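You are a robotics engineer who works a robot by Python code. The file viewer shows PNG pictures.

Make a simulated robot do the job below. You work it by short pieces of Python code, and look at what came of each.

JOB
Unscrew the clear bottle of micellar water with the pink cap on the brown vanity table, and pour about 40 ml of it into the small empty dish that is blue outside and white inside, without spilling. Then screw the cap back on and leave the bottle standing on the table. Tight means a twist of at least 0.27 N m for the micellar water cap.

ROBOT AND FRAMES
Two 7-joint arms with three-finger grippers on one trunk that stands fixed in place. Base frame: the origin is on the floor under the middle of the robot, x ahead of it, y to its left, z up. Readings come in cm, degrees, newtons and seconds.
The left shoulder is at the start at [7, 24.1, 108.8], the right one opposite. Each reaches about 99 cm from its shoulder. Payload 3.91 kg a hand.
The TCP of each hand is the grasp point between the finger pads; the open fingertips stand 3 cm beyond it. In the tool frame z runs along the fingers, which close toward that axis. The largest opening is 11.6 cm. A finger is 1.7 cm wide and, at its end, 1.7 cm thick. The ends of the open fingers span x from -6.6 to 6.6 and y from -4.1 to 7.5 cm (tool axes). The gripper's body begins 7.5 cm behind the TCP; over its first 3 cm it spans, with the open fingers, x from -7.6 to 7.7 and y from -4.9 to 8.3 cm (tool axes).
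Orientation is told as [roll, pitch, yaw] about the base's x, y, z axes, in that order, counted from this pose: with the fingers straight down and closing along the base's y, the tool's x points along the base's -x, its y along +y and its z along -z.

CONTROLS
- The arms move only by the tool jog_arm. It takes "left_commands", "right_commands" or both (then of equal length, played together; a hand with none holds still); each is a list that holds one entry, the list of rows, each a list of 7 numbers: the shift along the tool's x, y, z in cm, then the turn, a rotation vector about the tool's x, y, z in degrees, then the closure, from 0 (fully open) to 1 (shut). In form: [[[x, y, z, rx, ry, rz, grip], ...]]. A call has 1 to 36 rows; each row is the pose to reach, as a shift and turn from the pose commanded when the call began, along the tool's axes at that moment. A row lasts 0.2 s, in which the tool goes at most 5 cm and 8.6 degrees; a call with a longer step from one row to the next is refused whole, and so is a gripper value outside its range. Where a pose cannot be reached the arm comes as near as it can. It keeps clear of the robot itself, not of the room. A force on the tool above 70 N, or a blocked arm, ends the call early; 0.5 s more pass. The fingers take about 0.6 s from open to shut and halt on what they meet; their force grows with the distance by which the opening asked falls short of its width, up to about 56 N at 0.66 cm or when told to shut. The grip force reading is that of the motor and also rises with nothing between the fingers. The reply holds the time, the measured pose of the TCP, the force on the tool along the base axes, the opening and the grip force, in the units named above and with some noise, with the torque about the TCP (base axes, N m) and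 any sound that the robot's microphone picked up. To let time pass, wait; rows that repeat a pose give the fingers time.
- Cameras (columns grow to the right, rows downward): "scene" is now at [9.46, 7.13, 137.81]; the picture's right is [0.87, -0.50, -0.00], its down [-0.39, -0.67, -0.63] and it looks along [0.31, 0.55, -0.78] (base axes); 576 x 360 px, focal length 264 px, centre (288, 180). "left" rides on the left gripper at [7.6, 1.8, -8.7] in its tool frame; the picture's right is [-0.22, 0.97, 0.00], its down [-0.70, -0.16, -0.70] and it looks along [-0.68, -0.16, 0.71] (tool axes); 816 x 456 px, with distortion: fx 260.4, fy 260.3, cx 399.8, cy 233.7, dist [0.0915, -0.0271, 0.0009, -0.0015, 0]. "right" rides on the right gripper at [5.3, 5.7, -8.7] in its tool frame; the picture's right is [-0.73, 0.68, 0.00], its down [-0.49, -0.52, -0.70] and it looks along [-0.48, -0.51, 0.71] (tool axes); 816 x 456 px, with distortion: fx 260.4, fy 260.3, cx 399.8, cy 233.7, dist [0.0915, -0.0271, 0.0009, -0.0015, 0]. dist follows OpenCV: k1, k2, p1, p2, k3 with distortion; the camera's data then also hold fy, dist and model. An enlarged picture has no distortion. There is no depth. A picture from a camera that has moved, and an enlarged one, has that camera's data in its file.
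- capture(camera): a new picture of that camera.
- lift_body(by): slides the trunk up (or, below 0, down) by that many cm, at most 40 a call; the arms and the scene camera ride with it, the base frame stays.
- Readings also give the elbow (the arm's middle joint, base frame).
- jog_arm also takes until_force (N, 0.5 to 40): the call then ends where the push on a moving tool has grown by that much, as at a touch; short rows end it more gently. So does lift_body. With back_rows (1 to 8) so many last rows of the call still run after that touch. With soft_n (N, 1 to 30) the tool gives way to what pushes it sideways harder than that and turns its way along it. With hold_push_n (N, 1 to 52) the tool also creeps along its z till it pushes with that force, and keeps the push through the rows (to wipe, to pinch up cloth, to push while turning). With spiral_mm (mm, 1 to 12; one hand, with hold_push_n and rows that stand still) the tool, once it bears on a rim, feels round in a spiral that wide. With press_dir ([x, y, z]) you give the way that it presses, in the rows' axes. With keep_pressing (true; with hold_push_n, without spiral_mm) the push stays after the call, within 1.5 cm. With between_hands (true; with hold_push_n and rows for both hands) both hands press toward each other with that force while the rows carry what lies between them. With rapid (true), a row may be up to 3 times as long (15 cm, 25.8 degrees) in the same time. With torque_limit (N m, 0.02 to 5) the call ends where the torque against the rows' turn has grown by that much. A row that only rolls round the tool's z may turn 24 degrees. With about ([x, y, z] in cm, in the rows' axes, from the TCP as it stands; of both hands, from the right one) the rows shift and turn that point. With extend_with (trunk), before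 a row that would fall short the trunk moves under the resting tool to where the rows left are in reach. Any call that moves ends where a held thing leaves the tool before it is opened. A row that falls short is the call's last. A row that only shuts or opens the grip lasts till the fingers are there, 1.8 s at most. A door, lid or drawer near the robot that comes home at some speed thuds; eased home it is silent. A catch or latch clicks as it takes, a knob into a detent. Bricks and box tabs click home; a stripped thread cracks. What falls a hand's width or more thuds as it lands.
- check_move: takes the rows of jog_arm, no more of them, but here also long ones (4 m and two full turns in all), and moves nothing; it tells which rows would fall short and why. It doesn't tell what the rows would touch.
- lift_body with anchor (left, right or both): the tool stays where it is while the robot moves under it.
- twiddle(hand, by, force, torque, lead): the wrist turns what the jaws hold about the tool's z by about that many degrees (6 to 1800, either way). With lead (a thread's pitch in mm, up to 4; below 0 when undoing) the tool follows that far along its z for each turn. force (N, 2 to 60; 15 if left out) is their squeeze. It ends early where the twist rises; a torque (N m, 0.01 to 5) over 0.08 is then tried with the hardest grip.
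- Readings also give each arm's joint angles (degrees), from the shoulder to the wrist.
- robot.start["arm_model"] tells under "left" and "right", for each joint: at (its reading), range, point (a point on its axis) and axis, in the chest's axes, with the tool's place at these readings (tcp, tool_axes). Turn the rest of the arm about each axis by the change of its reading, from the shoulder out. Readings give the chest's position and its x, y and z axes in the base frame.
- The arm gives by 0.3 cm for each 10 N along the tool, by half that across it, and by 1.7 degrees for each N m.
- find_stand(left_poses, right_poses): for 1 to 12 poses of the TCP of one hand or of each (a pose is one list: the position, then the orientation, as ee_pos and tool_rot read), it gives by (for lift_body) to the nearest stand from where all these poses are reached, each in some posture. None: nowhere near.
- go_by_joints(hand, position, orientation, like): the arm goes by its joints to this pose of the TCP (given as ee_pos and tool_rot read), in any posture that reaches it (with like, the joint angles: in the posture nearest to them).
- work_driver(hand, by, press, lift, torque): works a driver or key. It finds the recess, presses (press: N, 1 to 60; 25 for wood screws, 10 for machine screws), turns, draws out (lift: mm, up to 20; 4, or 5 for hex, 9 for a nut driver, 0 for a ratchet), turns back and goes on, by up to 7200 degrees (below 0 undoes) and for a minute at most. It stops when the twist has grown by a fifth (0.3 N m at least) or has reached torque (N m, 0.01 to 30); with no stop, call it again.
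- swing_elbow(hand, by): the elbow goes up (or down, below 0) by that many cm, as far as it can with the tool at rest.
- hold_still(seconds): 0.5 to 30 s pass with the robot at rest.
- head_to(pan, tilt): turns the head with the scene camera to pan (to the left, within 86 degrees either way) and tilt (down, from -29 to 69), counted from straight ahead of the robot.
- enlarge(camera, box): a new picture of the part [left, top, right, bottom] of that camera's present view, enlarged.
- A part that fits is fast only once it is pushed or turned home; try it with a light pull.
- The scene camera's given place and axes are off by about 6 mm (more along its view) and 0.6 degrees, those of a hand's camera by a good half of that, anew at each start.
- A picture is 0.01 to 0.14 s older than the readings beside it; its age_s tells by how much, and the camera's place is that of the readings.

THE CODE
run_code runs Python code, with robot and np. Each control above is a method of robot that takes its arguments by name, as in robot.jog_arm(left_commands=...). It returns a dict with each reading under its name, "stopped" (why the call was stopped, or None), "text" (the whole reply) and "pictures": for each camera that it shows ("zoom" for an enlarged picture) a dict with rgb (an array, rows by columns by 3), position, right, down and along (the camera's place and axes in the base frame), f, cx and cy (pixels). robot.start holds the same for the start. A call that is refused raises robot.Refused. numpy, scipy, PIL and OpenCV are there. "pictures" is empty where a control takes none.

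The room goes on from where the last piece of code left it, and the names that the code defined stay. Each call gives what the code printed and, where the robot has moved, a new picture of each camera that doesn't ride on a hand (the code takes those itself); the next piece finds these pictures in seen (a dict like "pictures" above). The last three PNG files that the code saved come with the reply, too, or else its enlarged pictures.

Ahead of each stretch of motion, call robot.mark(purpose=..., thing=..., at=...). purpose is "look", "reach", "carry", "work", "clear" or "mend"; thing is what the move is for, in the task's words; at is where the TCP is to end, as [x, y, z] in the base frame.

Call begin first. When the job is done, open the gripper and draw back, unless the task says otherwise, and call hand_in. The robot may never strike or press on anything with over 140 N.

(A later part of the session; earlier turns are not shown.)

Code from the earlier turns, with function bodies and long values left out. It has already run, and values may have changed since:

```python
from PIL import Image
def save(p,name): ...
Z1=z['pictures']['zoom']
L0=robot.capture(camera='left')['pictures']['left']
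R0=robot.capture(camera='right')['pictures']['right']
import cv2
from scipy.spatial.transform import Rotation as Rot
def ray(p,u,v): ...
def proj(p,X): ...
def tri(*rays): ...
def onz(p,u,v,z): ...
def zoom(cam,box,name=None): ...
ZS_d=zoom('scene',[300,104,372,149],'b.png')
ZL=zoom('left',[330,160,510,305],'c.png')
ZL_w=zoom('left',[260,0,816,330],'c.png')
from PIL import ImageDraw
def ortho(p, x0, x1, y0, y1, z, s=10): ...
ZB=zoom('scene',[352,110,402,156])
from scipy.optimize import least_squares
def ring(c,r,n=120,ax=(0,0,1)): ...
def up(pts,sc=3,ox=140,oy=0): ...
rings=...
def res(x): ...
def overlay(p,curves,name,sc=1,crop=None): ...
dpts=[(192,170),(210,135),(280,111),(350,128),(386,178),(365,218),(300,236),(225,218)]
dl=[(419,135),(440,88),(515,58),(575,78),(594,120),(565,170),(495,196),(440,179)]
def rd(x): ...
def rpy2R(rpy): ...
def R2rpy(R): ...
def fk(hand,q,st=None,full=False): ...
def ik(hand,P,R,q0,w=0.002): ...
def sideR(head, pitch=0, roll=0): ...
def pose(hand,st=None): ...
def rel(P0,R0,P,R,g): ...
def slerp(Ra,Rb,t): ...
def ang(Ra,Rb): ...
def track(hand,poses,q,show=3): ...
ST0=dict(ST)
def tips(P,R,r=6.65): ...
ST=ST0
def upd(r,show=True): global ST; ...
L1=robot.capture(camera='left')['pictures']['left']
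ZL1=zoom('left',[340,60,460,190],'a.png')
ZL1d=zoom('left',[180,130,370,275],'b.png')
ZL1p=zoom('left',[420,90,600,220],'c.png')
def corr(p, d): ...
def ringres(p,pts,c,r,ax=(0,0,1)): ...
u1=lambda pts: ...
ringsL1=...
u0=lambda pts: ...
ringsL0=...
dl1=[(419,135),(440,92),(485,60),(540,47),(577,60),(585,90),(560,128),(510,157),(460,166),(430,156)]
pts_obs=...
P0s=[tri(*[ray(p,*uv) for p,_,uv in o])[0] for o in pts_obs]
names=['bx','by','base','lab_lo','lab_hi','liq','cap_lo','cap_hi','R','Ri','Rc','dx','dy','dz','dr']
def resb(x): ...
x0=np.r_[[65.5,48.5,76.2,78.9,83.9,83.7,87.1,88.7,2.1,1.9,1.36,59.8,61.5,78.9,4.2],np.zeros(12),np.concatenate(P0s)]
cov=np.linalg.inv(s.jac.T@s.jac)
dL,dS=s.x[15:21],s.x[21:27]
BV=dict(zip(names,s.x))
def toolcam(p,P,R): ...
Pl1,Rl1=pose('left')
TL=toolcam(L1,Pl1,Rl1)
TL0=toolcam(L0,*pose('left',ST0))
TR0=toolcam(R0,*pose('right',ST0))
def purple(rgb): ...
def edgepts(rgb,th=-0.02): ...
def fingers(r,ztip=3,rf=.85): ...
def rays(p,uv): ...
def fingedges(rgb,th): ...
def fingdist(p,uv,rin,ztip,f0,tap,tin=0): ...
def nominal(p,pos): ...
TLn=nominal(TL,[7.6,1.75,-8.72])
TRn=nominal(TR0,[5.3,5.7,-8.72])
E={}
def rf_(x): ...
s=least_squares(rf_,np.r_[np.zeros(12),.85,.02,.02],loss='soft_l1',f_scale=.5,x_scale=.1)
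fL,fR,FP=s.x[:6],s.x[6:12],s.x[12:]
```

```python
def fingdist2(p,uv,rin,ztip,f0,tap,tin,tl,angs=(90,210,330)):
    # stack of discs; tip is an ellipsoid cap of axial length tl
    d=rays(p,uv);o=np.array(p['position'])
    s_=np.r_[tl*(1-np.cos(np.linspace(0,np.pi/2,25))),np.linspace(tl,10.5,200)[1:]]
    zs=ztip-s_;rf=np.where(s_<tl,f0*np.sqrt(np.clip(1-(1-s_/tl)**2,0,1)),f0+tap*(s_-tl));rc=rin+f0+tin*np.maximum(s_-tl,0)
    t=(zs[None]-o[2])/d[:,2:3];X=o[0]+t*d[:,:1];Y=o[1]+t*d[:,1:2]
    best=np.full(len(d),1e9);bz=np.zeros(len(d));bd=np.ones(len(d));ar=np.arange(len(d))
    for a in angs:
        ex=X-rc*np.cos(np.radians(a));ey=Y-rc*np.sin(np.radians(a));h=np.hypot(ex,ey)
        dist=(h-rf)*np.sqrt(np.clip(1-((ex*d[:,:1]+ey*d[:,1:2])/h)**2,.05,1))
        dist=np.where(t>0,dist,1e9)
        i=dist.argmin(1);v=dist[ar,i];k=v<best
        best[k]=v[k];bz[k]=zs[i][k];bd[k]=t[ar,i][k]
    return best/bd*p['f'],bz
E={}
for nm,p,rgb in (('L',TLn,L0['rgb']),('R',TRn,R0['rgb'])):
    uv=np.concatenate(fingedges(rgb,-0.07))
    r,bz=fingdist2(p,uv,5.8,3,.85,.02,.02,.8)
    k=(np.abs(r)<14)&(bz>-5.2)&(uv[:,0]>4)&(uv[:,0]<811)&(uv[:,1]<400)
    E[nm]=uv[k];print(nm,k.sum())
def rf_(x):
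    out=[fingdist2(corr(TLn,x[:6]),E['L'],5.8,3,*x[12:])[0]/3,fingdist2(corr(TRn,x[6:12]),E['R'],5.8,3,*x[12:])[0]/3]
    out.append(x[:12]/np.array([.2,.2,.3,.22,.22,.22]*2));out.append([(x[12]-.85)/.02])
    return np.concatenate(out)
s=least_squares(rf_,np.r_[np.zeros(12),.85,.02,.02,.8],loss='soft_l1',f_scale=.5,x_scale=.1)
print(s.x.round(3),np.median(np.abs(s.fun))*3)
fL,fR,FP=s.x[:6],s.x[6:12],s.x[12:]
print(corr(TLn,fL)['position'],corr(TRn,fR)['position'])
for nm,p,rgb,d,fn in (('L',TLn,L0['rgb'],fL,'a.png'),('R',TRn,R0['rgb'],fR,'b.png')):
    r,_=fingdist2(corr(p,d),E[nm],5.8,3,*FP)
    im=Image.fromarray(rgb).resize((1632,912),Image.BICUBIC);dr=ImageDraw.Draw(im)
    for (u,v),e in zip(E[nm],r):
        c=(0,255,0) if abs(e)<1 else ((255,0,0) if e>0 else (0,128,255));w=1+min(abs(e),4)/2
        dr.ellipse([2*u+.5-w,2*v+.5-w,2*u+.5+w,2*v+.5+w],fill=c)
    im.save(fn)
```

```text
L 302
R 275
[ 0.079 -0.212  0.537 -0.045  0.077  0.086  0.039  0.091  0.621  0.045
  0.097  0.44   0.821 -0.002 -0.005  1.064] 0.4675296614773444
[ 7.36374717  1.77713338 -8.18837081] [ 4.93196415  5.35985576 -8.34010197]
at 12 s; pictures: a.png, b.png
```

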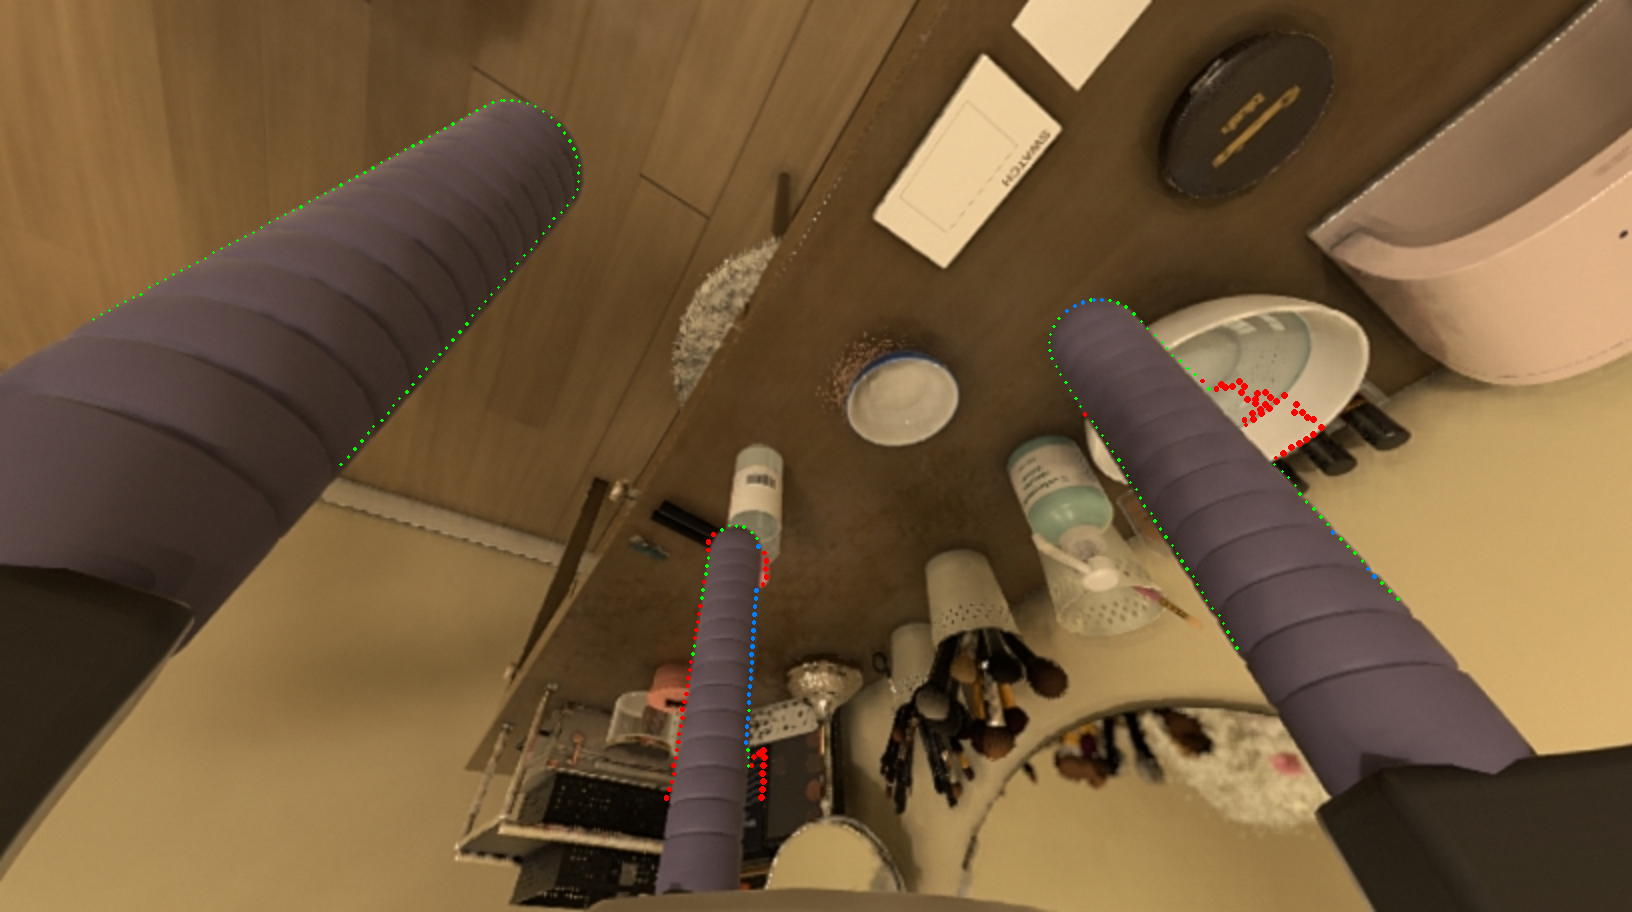

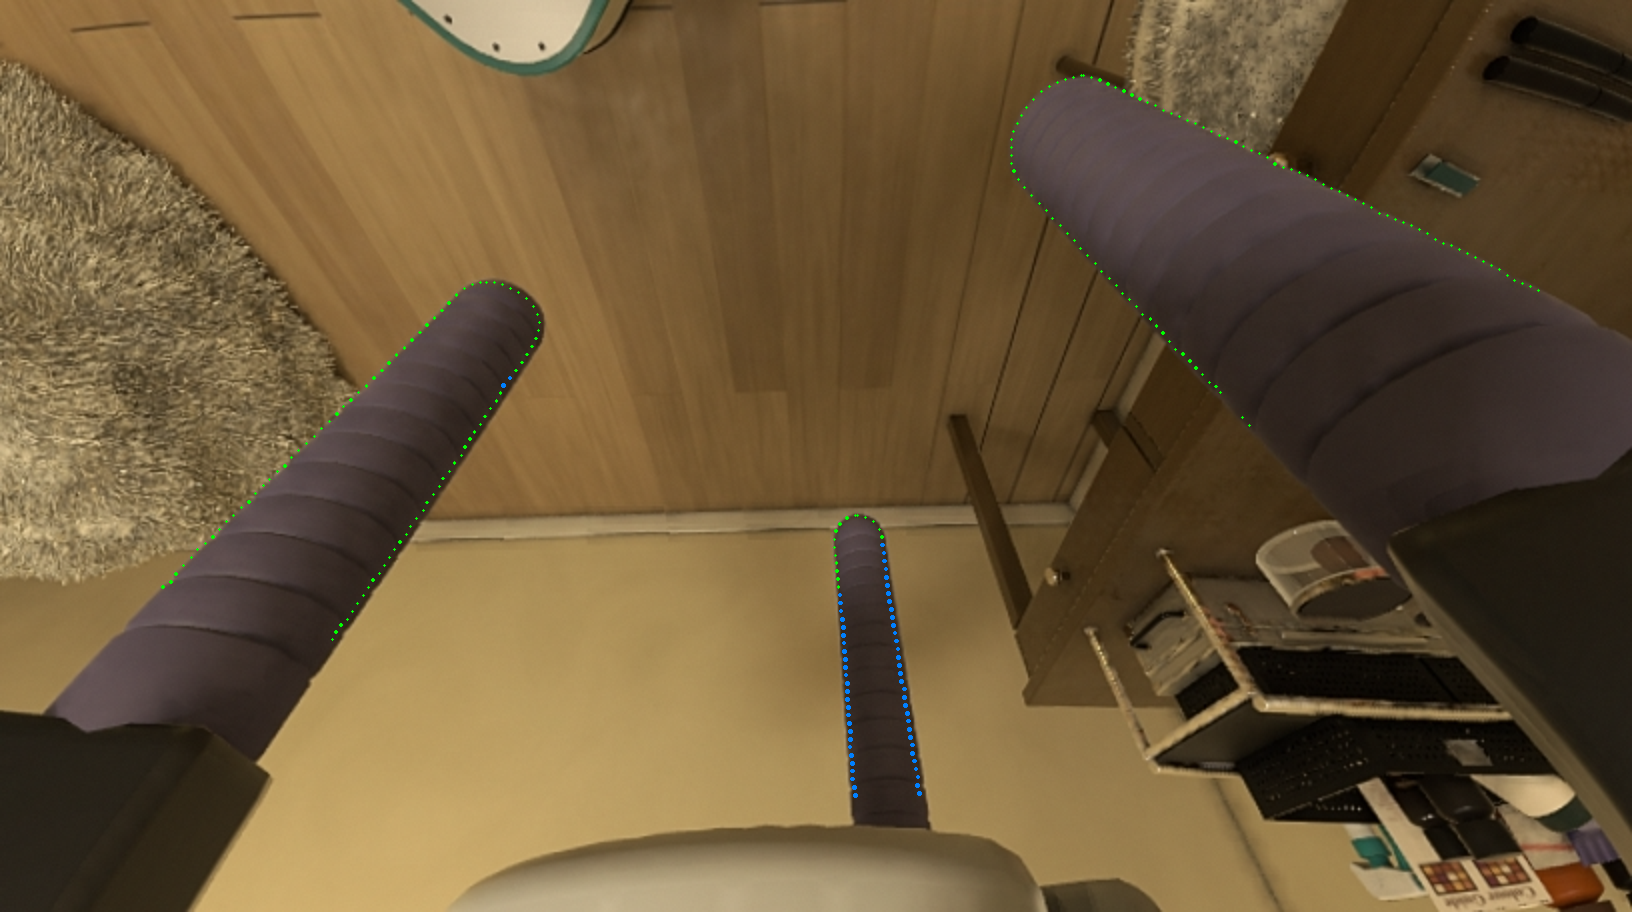

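```python
def resb2(x):
    dLa,dS,dLb=x[15:21],x[21:27],x[27:33];v=dict(zip(names,x));out=[]
    rs=dict(base=v['R']-.03,lab_lo=v['R'],lab_hi=v['R'],liq=v['Ri'],cap_lo=v['Rc'],cap_hi=v['Rc']-.05)
    for p,d,rg in ((ZB,dS,rings),(ZL1,dLb,ringsL1),(ZL,dLa,ringsL0)):
        pc=corr(p,d)
        for k,pp in rg.items(): out+=list(ringres(pc,pp,[v['bx'],v['by'],v[k]],rs[k])/1.2)
    for p,d,pp in ((ZS_d,dS,dpts),(ZL,dLa,dl),(ZL1d,dLb,dl1)):
        out+=list(ringres(corr(p,d),pp,[v['dx'],v['dy'],v['dz']],v['dr'])/2)
    for i,o in enumerate(pts_obs):
        X=x[33+3*i:36+3*i]
        for p,c,uv in o: out+=list((proj(corr(p,dS if c=='S' else (dLb if p is ZL1d else dLa)),X)[0]-uv)/1.2)
    out+=list(((dLa+dLb)/2-fL)/np.array([.1,.1,.15,.2,.2,.2]))+list((dLa-dLb)/np.array([.12,.12,.12,.15,.15,.15]))+list(dS/np.array([.35,.35,.6,.35,.35,.35]))
    return np.array(out)
x0=np.r_[[BV[k] for k in names],fL,dS,fL,np.concatenate(P0s)]
s=least_squares(resb2,x0,x_scale=.1,max_nfev=40)
print({k:round(float(v),2) for k,v in zip(names,s.x)});print('dL',s.x[15:21].round(2),s.x[27:33].round(2),'dS',s.x[21:27].round(2));print(s.x[33:].reshape(-1,3).round(2));print(np.sqrt(np.mean(s.fun**2)))
cov=np.linalg.inv(s.jac.T@s.jac);print(np.sqrt(np.diag(cov))[:27].round(2))
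dL,dS=(s.x[15:21]+s.x[27:33])/2,s.x[21:27];BV=dict(zip(names,s.x))
for uv in ((420,383),(560,335),(680,294)): print(onz(corr(ZL1d,dL),*uv,BV['base']-.1))
print(onz(corr(ZL1p,dL),200,366,BV['base']-.1))
pc=corr(ZL1,s.x[27:33])
overlay(pc,[ring([BV['bx'],BV['by'],BV['base']+h],r,50) for h,r in ((9.5,2.08),(10,2.0),(0,2.05))],'a.png',2.5,(270,0,550,453))
```

```text
{'bx': 65.72, 'by': 48.38, 'base': 76.2, 'lab_lo': 78.92, 'lab_hi': 83.96, 'liq': 83.76, 'cap_lo': 87.18, 'cap_hi': 88.86, 'R': 2.11, 'Ri': 1.9, 'Rc': 1.37, 'dx': 59.9, 'dy': 61.38, 'dz': 79.02, 'dr': 4.19}
dL [-0.   -0.22  0.6  -0.1   0.05  0.04] [ 0.01 -0.23  0.66 -0.09  0.09  0.12] dS [ 0.14 -0.13 -0.82 -0.11 -0.05  0.14]
[[51.1  65.26 76.63]
 [47.   61.08 76.47]
 [40.76 67.46 76.64]
 [44.85 71.49 76.8 ]
 [43.4  72.24 76.16]
 [39.93 68.8  76.1 ]]
0.5016458451059491
[0.23 0.1  0.24 0.22 0.19 0.2  0.17 0.17 0.02 0.03 0.02 0.21 0.16 0.23
 0.04 0.11 0.1  0.15 0.13 0.15 0.16 0.26 0.25 0.4  0.15 0.15 0.17]
[47.0519509  56.70085898 76.10455728]
[51.4474103  52.2499757  76.10455728]
[55.16410075 48.47590544 76.10455728]
[63.06590187 40.67007007 76.10455728]
at 12 s; pictures: a.png
```

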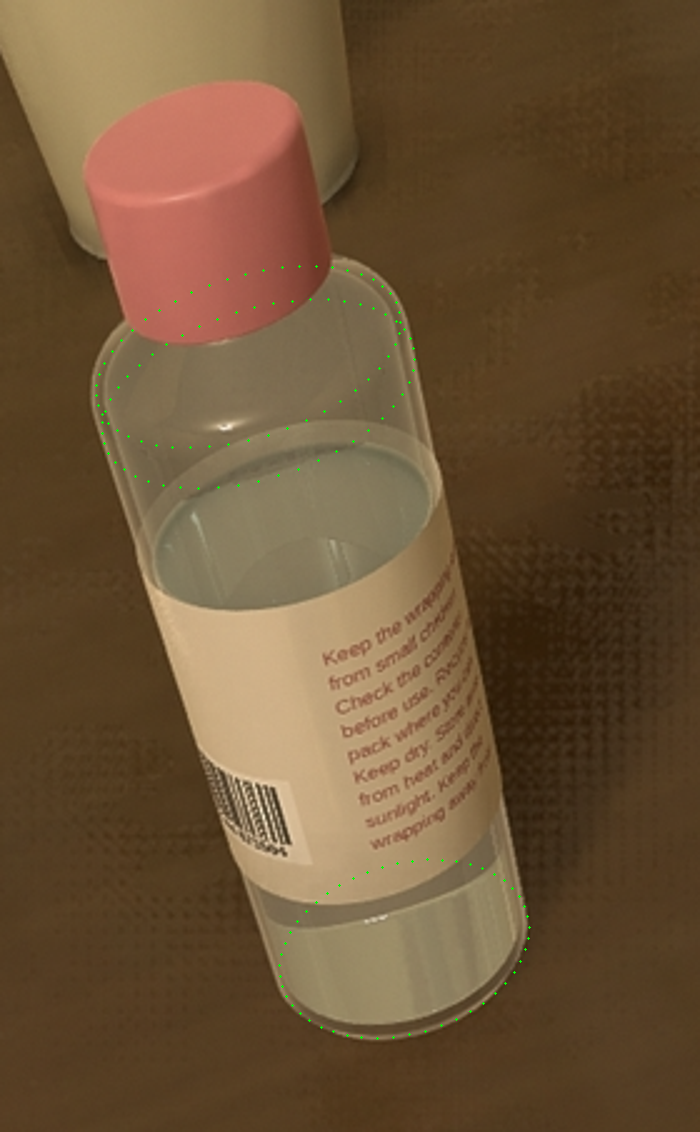

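```python
Bxy=np.array([BV['bx'],BV['by']]);TZ=76.1
def ease(n):
    t=np.linspace(0,1,n+1)[1:];return .75*(t*t*(3-2*t))+.25*t
def rows_of(hand,path,grips,base=None):
    P0,R0_=base or pose(hand)
    if np.isscalar(grips): grips=[grips]*len(path)
    return [[rel(P0,R0_,P,R,float(g)) for (P,R),g in zip(path,grips)]]
def line(Pa,Ra,Pb,Rb,n): return [(Pa+(Pb-Pa)*t,slerp(Ra,Rb,t)) for t in ease(n)]
Rg=sideR(42,6);fw=np.array([np.cos(np.radians(42)),np.sin(np.radians(42)),0])
Pg=np.r_[Bxy,TZ+5.55]-2.0*Rg[:,2]-0.98*Rg[:,1]
Pp=Pg-8*fw+[0,0,1.3]
Pl,Rl=pose('left')
path=line(Pl,Rl,Pp,Rg,9);gr=np.minimum(1,np.arange(1,10)/5)*0.33
rw=rows_of('left',path,gr)
print(robot.check_move(left_commands=rw)['text'])
upd(robot.jog_arm(left_commands=rw))
CL=(Pp,Rg)
L2=robot.capture(camera='left')['pictures']['left'];save(L2,'a.png');print(Pp,Pg)
```

```text
every row is in reach
time: 14.6
left_ee_pos: [57.68, 42.43, 83.3]
left_tool_rot: [0.8, 84.0, -136.8]
left_wrist_force: [0.8, 0.0, -0.7]
left_torque: [0.02, -0.01, 0.01]
left_grip_width: 7.76
left_grip_force: 0.0
left_joint angles: [86.7, 37.4, 27.6, 104.3, -41.0, 129.9, 109.4]
left_elbow: [37.26, 45.5, 120.43]
right_ee_pos: [42.71, 8.43, 122.19]
right_tool_rot: [-0.1, 0.1, 0.0]
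right_wrist_force: [0.5, 0.5, -0.5]
right_torque: [0.01, -0.01, -0.02]
right_grip_width: 11.61
right_grip_force: 0.2
right_joint angles: [128.5, 14.6, 81.3, 104.4, 95.6, 100.5, -126.4]
right_elbow: [35.86, -30.39, 147.32]
left joints allow a turn about the tool's z of: [170.0, -80.0]
trunk travel left (down, up): [-78.5, 5.5]
chest position: [0.5, 0.13, 125.03]
chest axes: [[1.0, 0.0, -0.0038], [0.0, 1.0, -0.0013], [0.0038, 0.0013, 1.0]]
head pan, tilt: [60.1, 50.7]
stopped: None
[57.63775748 42.42761948 83.15905693] [63.58291608 47.78066433 81.85905693]
at 15 s; pictures: scene, a.png
```

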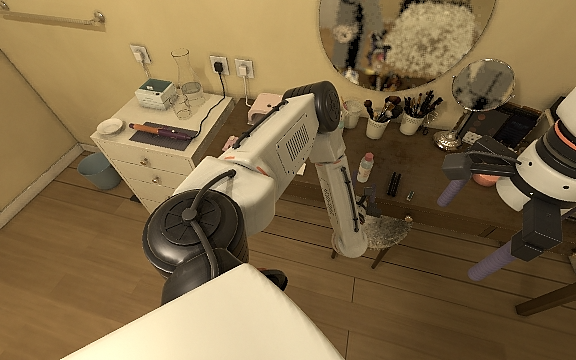

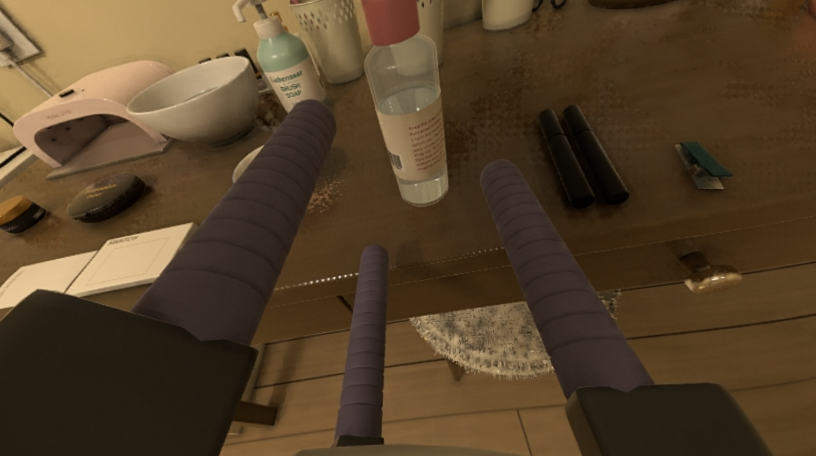

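```python
L2c=corr(L2,dL)
cur=[ring([*Bxy,z],r,50) for z,r in ((BV['base'],2.08),(BV['lab_lo'],2.11),(BV['lab_hi'],2.11),(BV['cap_lo'],1.37))]
overlay(L2c,cur,'a.png',4,(320,0,500,220))
TLc=corr(TLn,fL)
def fitfing(TC,rgb,w,th=-0.07,z0=4):
    uv=np.concatenate(fingedges(rgb,th));r,bz=fingdist2(TC,uv,w/2,z0,*FP)
    k=(np.abs(r)<10)&(bz>-3.5)&(uv[:,0]>4)&(uv[:,0]<811)&(uv[:,1]<400);uv=uv[k]
    s=least_squares(lambda x:fingdist2(TC,uv,x[0],x[1],*FP)[0],[w/2,z0],loss='soft_l1');return s.x,np.median(np.abs(s.fun))
print(fitfing(TLc,L2['rgb'],7.76))
# knuckle corners
ZK=zoom('left',[280,330,480,456],'b.png')
ZB2=zoom('left',[330,0,480,220]);
Image.fromarray(ZB2['rgb'][:,250:570]).resize((800,int(ZB2['rgb'].shape[0]*2.5)),Image.BICUBIC).save('c.png')
for uv in ((257,347),(567,400),(722,383),(38,290)):
    o,d=ray(TLc,*uv);print(uv,[(o+d*(z-o[2])/d[2]).round(2) for z in (-6.5,-6)])
o,d=ray(TLc,360,437);print([(o+d*(x-o[0])/d[0]).round(2) for x in (-3.3,-3.6)])
```

```text
(array([3.89788857, 2.8924459 ]), np.float64(0.7292706792484427))
(257, 347) [array([ 3.93, -1.17, -6.5 ]), array([ 2.91, -2.05, -6.  ])]
(567, 400) [array([ 0.07,  3.8 , -6.5 ]), array([-2.09,  4.4 , -6.  ])]
(722, 383) [array([ 0.82,  6.2 , -6.5 ]), array([-1.11,  7.5 , -6.  ])]
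(38, 290) [array([ 5.79, -2.43, -6.5 ]), array([ 5.33, -3.67, -6.  ])]
[array([-3.3 , -2.01, -6.45]), array([-3.6 , -2.12, -6.4 ])]
at 15 s; pictures: a.png, b.png, c.png
```

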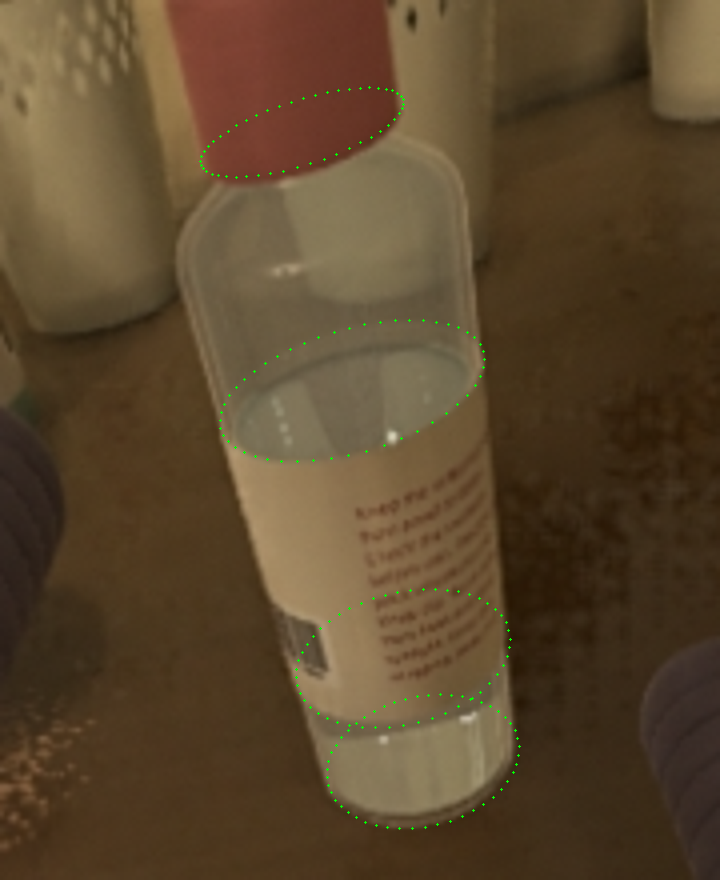

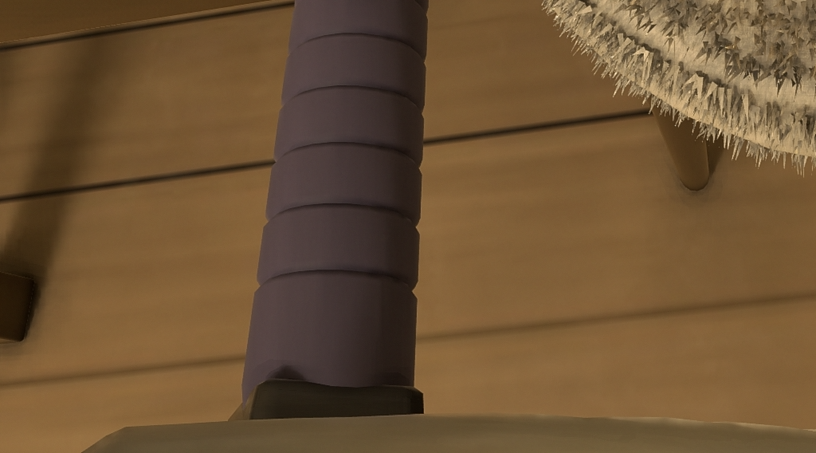

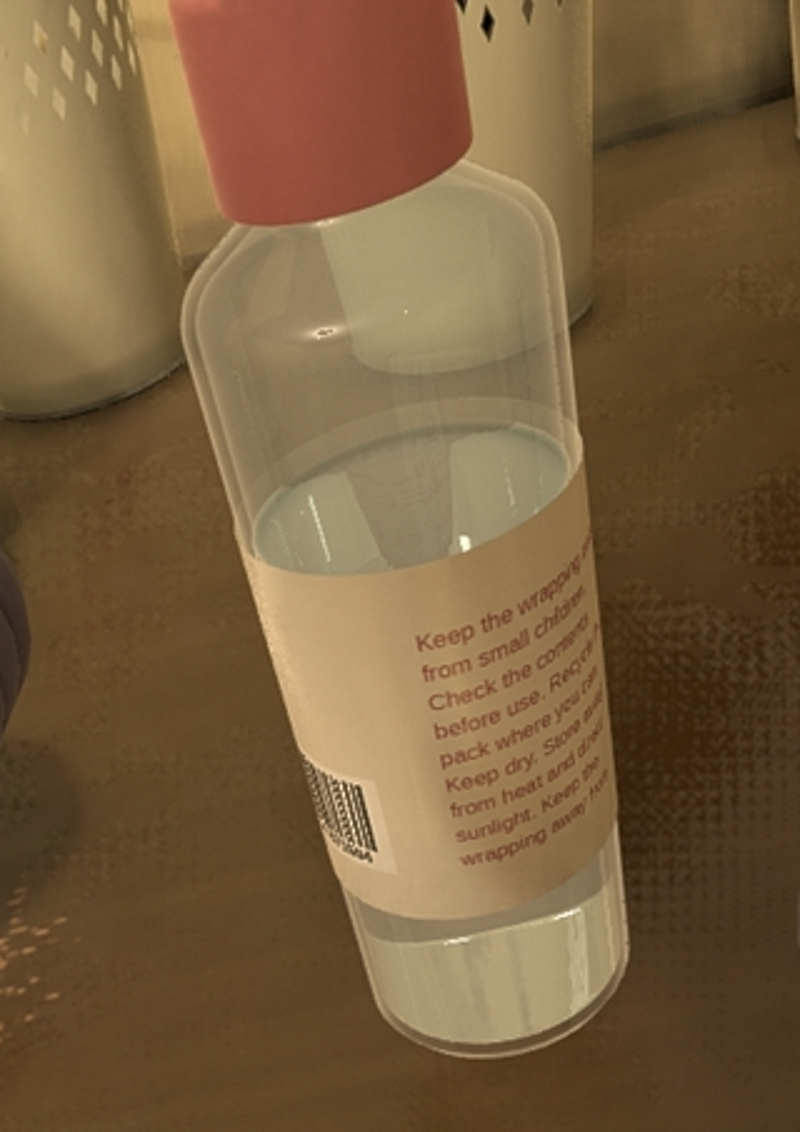

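```python
def gp(h): return np.r_[Bxy,TZ+h]-0.6*Rg[:,2]-0.98*Rg[:,1]
Pg=gp(5.45)
path=line(CL[0],Rg,gp(6.15),Rg,7);gr=[.33]*7
path+=[(gp(5.9),Rg),(gp(5.6),Rg),(Pg,Rg),(Pg,Rg),(Pg,Rg),(Pg,Rg),(Pg,Rg)];gr+=[.38,.41,.43,.47,.515,.515,.515]
upd(robot.jog_arm(left_commands=rows_of('left',path,gr,CL)))
CL=(Pg,Rg);GL=.515
L3=robot.capture(camera='left')['pictures']['left'];save(L3,'a.png');print(Pg)
```

```text
time: 17.9
left_ee_pos: [64.65, 48.72, 81.63]
left_tool_rot: [-0.9, 84.1, -138.8]
left_wrist_force: [0.6, 0.0, -0.5]
left_mean force: [-0.26, -0.05, -0.06]
left_torque: [0.01, 0.02, 0.0]
left_grip_width: 5.87
left_grip_force: 21.5
left_joint angles: [82.6, 42.0, 33.7, 90.0, -35.0, 109.0, 116.2]
left_elbow: [35.19, 47.62, 118.64]
right_ee_pos: [42.71, 8.44, 122.19]
right_tool_rot: [-0.1, 0.1, 0.0]
right_wrist_force: [0.0, 0.5, -0.4]
right_mean force: [0.04, 0.0, -0.09]
right_torque: [0.03, -0.04, 0.02]
right_grip_width: 11.61
right_grip_force: 0.0
right_joint angles: [128.5, 14.7, 81.3, 104.4, 95.6, 100.5, -126.4]
right_elbow: [36.38, -30.27, 147.39]
left joints allow a turn about the tool's z of: [220.0, -70.0]
trunk travel left (down, up): [-78.5, 5.5]
chest position: [0.51, 0.14, 124.85]
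chest axes: [[1.0, 0.0, -0.004], [0.0, 1.0, -0.0015], [0.004, 0.0015, 1.0]]
head pan, tilt: [60.1, 50.7]
stopped: None
[64.6176194  48.71231539 81.61271708]
at 18 s; pictures: scene, a.png
```

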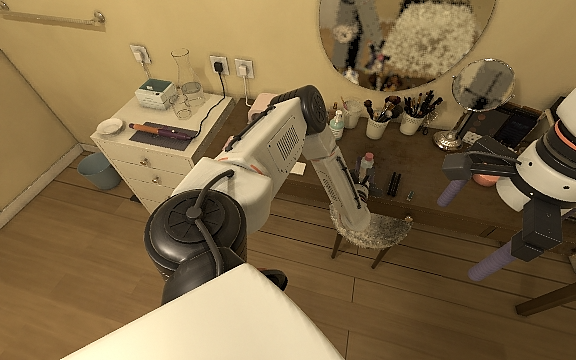

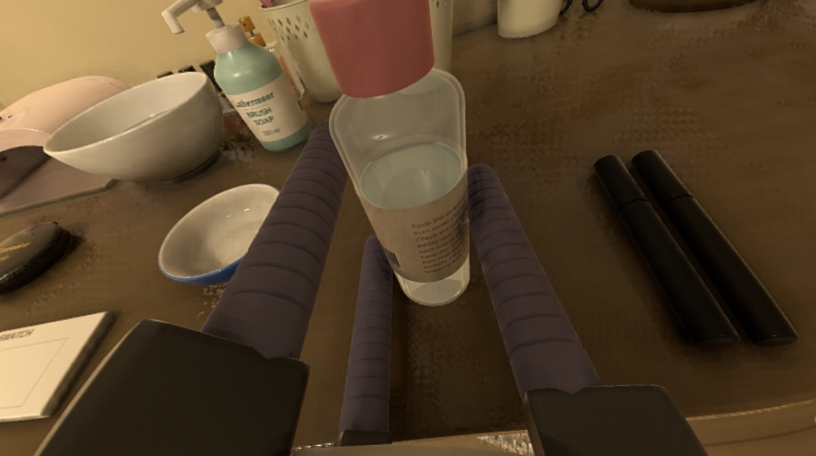

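```python
Pl,Rl=pose('left')
ZB3=zoom('left',[300,0,500,320]);print(ZB3['rgb'].shape,{k:ZB3[k] for k in('f','cx','cy')})
T3=corr(toolcam(L3,Pl,Rl),dL)
def intool(p,T,d=None):
    q=dict(p)
    for k in('position','right','down','along'): q[k]=T[k]
    return q
TLc=corr(TLn,dL);TRc=corr(TRn,fR)
b_ax=Rg.T@np.array([0,0,1.]);b_0=Rg.T@(np.r_[Bxy,TZ]-Pg);print(b_ax,b_0)
cur=[ring(b_0+b_ax*(z-TZ),r,60,b_ax) for z,r in ((BV['base'],2.08),(BV['lab_lo'],2.11),(BV['lab_hi'],2.11),(BV['cap_lo'],1.37),(BV['cap_hi'],1.33))]
overlay(intool(ZB3,TLc),cur,'a.png',2.5,(240,0,580,453))
Rc=sideR(10,6);Cxy=np.array([55.5,23.5]);Pc=np.r_[Cxy,80.0]-Rc@b_0
print(ik('left',Pc,Rc,np.array(ST['left_joint angles']))[0].round(0))
Rr=rpy2R([0,0,-140]);Pr=np.r_[Cxy,80+12.75+6]
qq=np.array(ST['right_joint angles']);qq[6]+=140
print(ik('right',Pr,Rr,qq))
```

```text
(453, 816, 3) {'f': 382.7, 'cx': 407.4, 'cy': 327.1}
[ 0.9945219   0.         -0.10452846] [-5.42014433  0.98        1.16968012]
[ 85.  33.  28. 117. -68. 131.  97.]
(array([102.3478576 , -14.84118802,  67.88495619,  63.8604157 ,
        87.14039777,  87.346545  ,   7.49596696]), np.float64(0.0009655602906525037))
at 18 s; pictures: a.png
```

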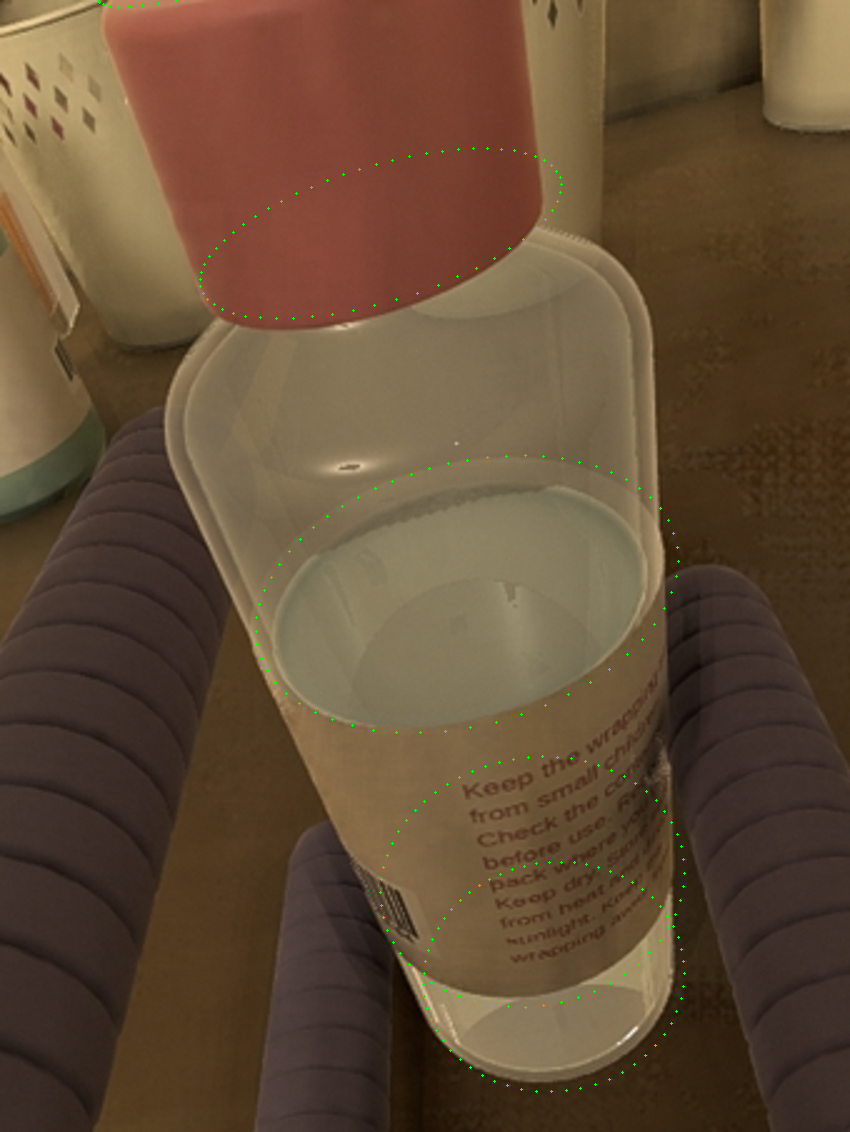

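```python
n=26;tt=ease(n-2)
Pr0,Rr0=pose('right')
lp=[(Pg,Rg),(Pg,Rg)];rp=[(Pr0,Rr0),(Pr0,Rr0)]
sm=lambda x:np.clip(x,0,1)**2*(3-2*np.clip(x,0,1))
for i,t in enumerate(tt):
    k=(i+1)/len(tt)
    th=sm((k-.1)/.75)
    P=Pg+(Pc-Pg)*th;P[2]=Pg[2]+(Pc[2]-Pg[2])*sm(k/.25)
    lp.append((P,slerp(Rg,Rc,th)))
    Q=Pr0+(Pr-Pr0)*t;Q[:2]=Pr0[:2]+(Pr[:2]-Pr0[:2])*sm(k/.9)
    rp.append((Q,slerp(Rr0,Rr,t)))
GL=.548;GR=1-4.3/11.6
lrows=rows_of('left',lp,GL,CL);rrows=rows_of('right',rp,[GR*min(1,i/12) for i in range(n)])
c=robot.check_move(left_commands=lrows,right_commands=rrows);print(c['text'])
if 'every row' in c['text']:
    robot.mark(purpose='carry',thing='bottle of micellar water',at=[float(v) for v in Pc])
    upd(robot.jog_arm(left_commands=lrows,right_commands=rrows))
    CL=(Pc,Rc);CR=(Pr,Rr)
    R1=robot.capture(camera='right')['pictures']['right'];save(R1,'a.png')
    L4=robot.capture(camera='left')['pictures']['left'];save(L4,'b.png')
```

```text
every row is in reach
time: 24.7
left_ee_pos: [54.91, 24.4, 85.54]
left_tool_rot: [0.6, 84.2, -169.5]
left_wrist_force: [0.2, 0.3, -1.8]
left_torque: [-0.01, 0.0, -0.01]
left_grip_width: 5.86
left_grip_force: 51.9
left_joint angles: [88.9, 27.2, 23.0, 118.1, -65.1, 135.4, 100.3]
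left_elbow: [40.44, 39.84, 120.74]
right_ee_pos: [55.36, 23.35, 98.92]
right_tool_rot: [0.0, 0.1, -140.0]
right_wrist_force: [0.6, 0.1, -0.6]
right_torque: [0.0, -0.04, 0.0]
right_grip_width: 4.28
right_grip_force: 0.1
right_joint angles: [104.8, -14.5, 66.5, 65.8, 90.2, 85.6, 8.5]
right_elbow: [41.25, -11.76, 132.12]
left joints allow a turn about the tool's z of: [90.0, -80.0]
right joints allow a turn about the tool's z of: [160.0, -180.0]
trunk travel left (down, up): [-78.5, 5.5]
chest position: [0.54, 0.31, 124.51]
chest axes: [[1.0, 0.0, -0.0042], [0.0, 1.0, -0.0017], [0.0042, 0.0017, 1.0]]
head pan, tilt: [60.1, 50.7]
stopped: None
at 25 s; pictures: scene, a.png, b.png
```

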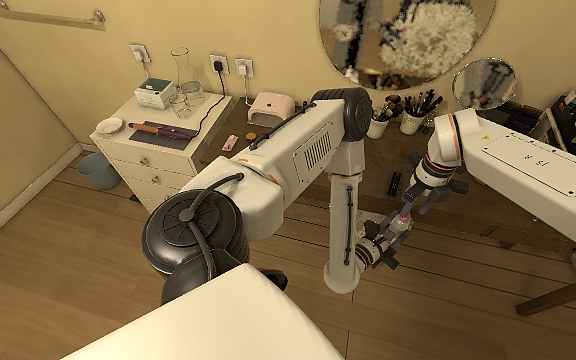

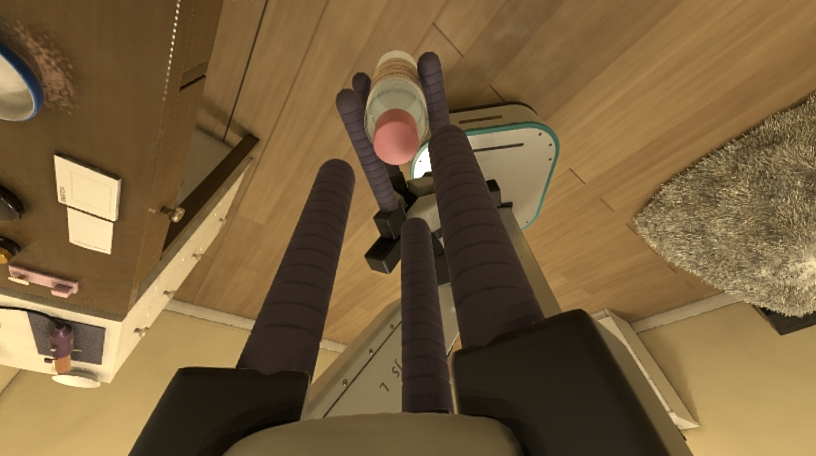

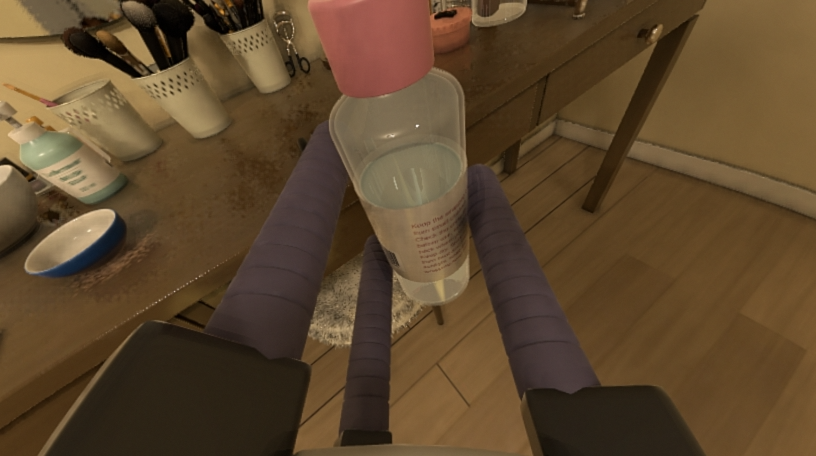

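```python
ZR1=zoom('right',[320,35,470,185]);ZS2=zoom('scene',[355,185,445,275]);ZL4=zoom('left',[300,0,500,320])
Pl,Rl=pose('left');Pr1,Rr1=pose('right')
def worldcam(p,T,P,R):
    q=dict(p);q['position']=P+R@np.array(T['position'])
    for k in('right','down','along'): q[k]=R@np.array(T[k])
    return q
def bottle_curves(P,R,n=50):
    return [ring(P+R@(b_0+b_ax*(z-TZ)),r,n,R@b_ax) for z,r in ((BV['base'],2.08),(BV['lab_lo'],2.11),(BV['lab_hi'],2.11),(BV['cap_lo'],1.37),(BV['cap_hi'],1.33))]
overlay(corr(ZR1,fR),bottle_curves(Pl,Rl),'a.png',2.5,(230,0,590,453))
overlay(corr(ZS2,dS),bottle_curves(Pl,Rl,20),'b.png',2.5,(110,0,470,360))
print(toolcam(R1,Pr1,Rr1)['position'],toolcam(L4,Pl,Rl)['position'])
Image.fromarray(ZL4['rgb'][:,240:580]).resize((850,1132),Image.BICUBIC).save('c.png')
```

```text
[ 5.50137872  5.75214123 -8.75041162] [ 7.53555084  1.8961845  -8.71858119]
at 25 s; pictures: a.png, b.png, c.png
```

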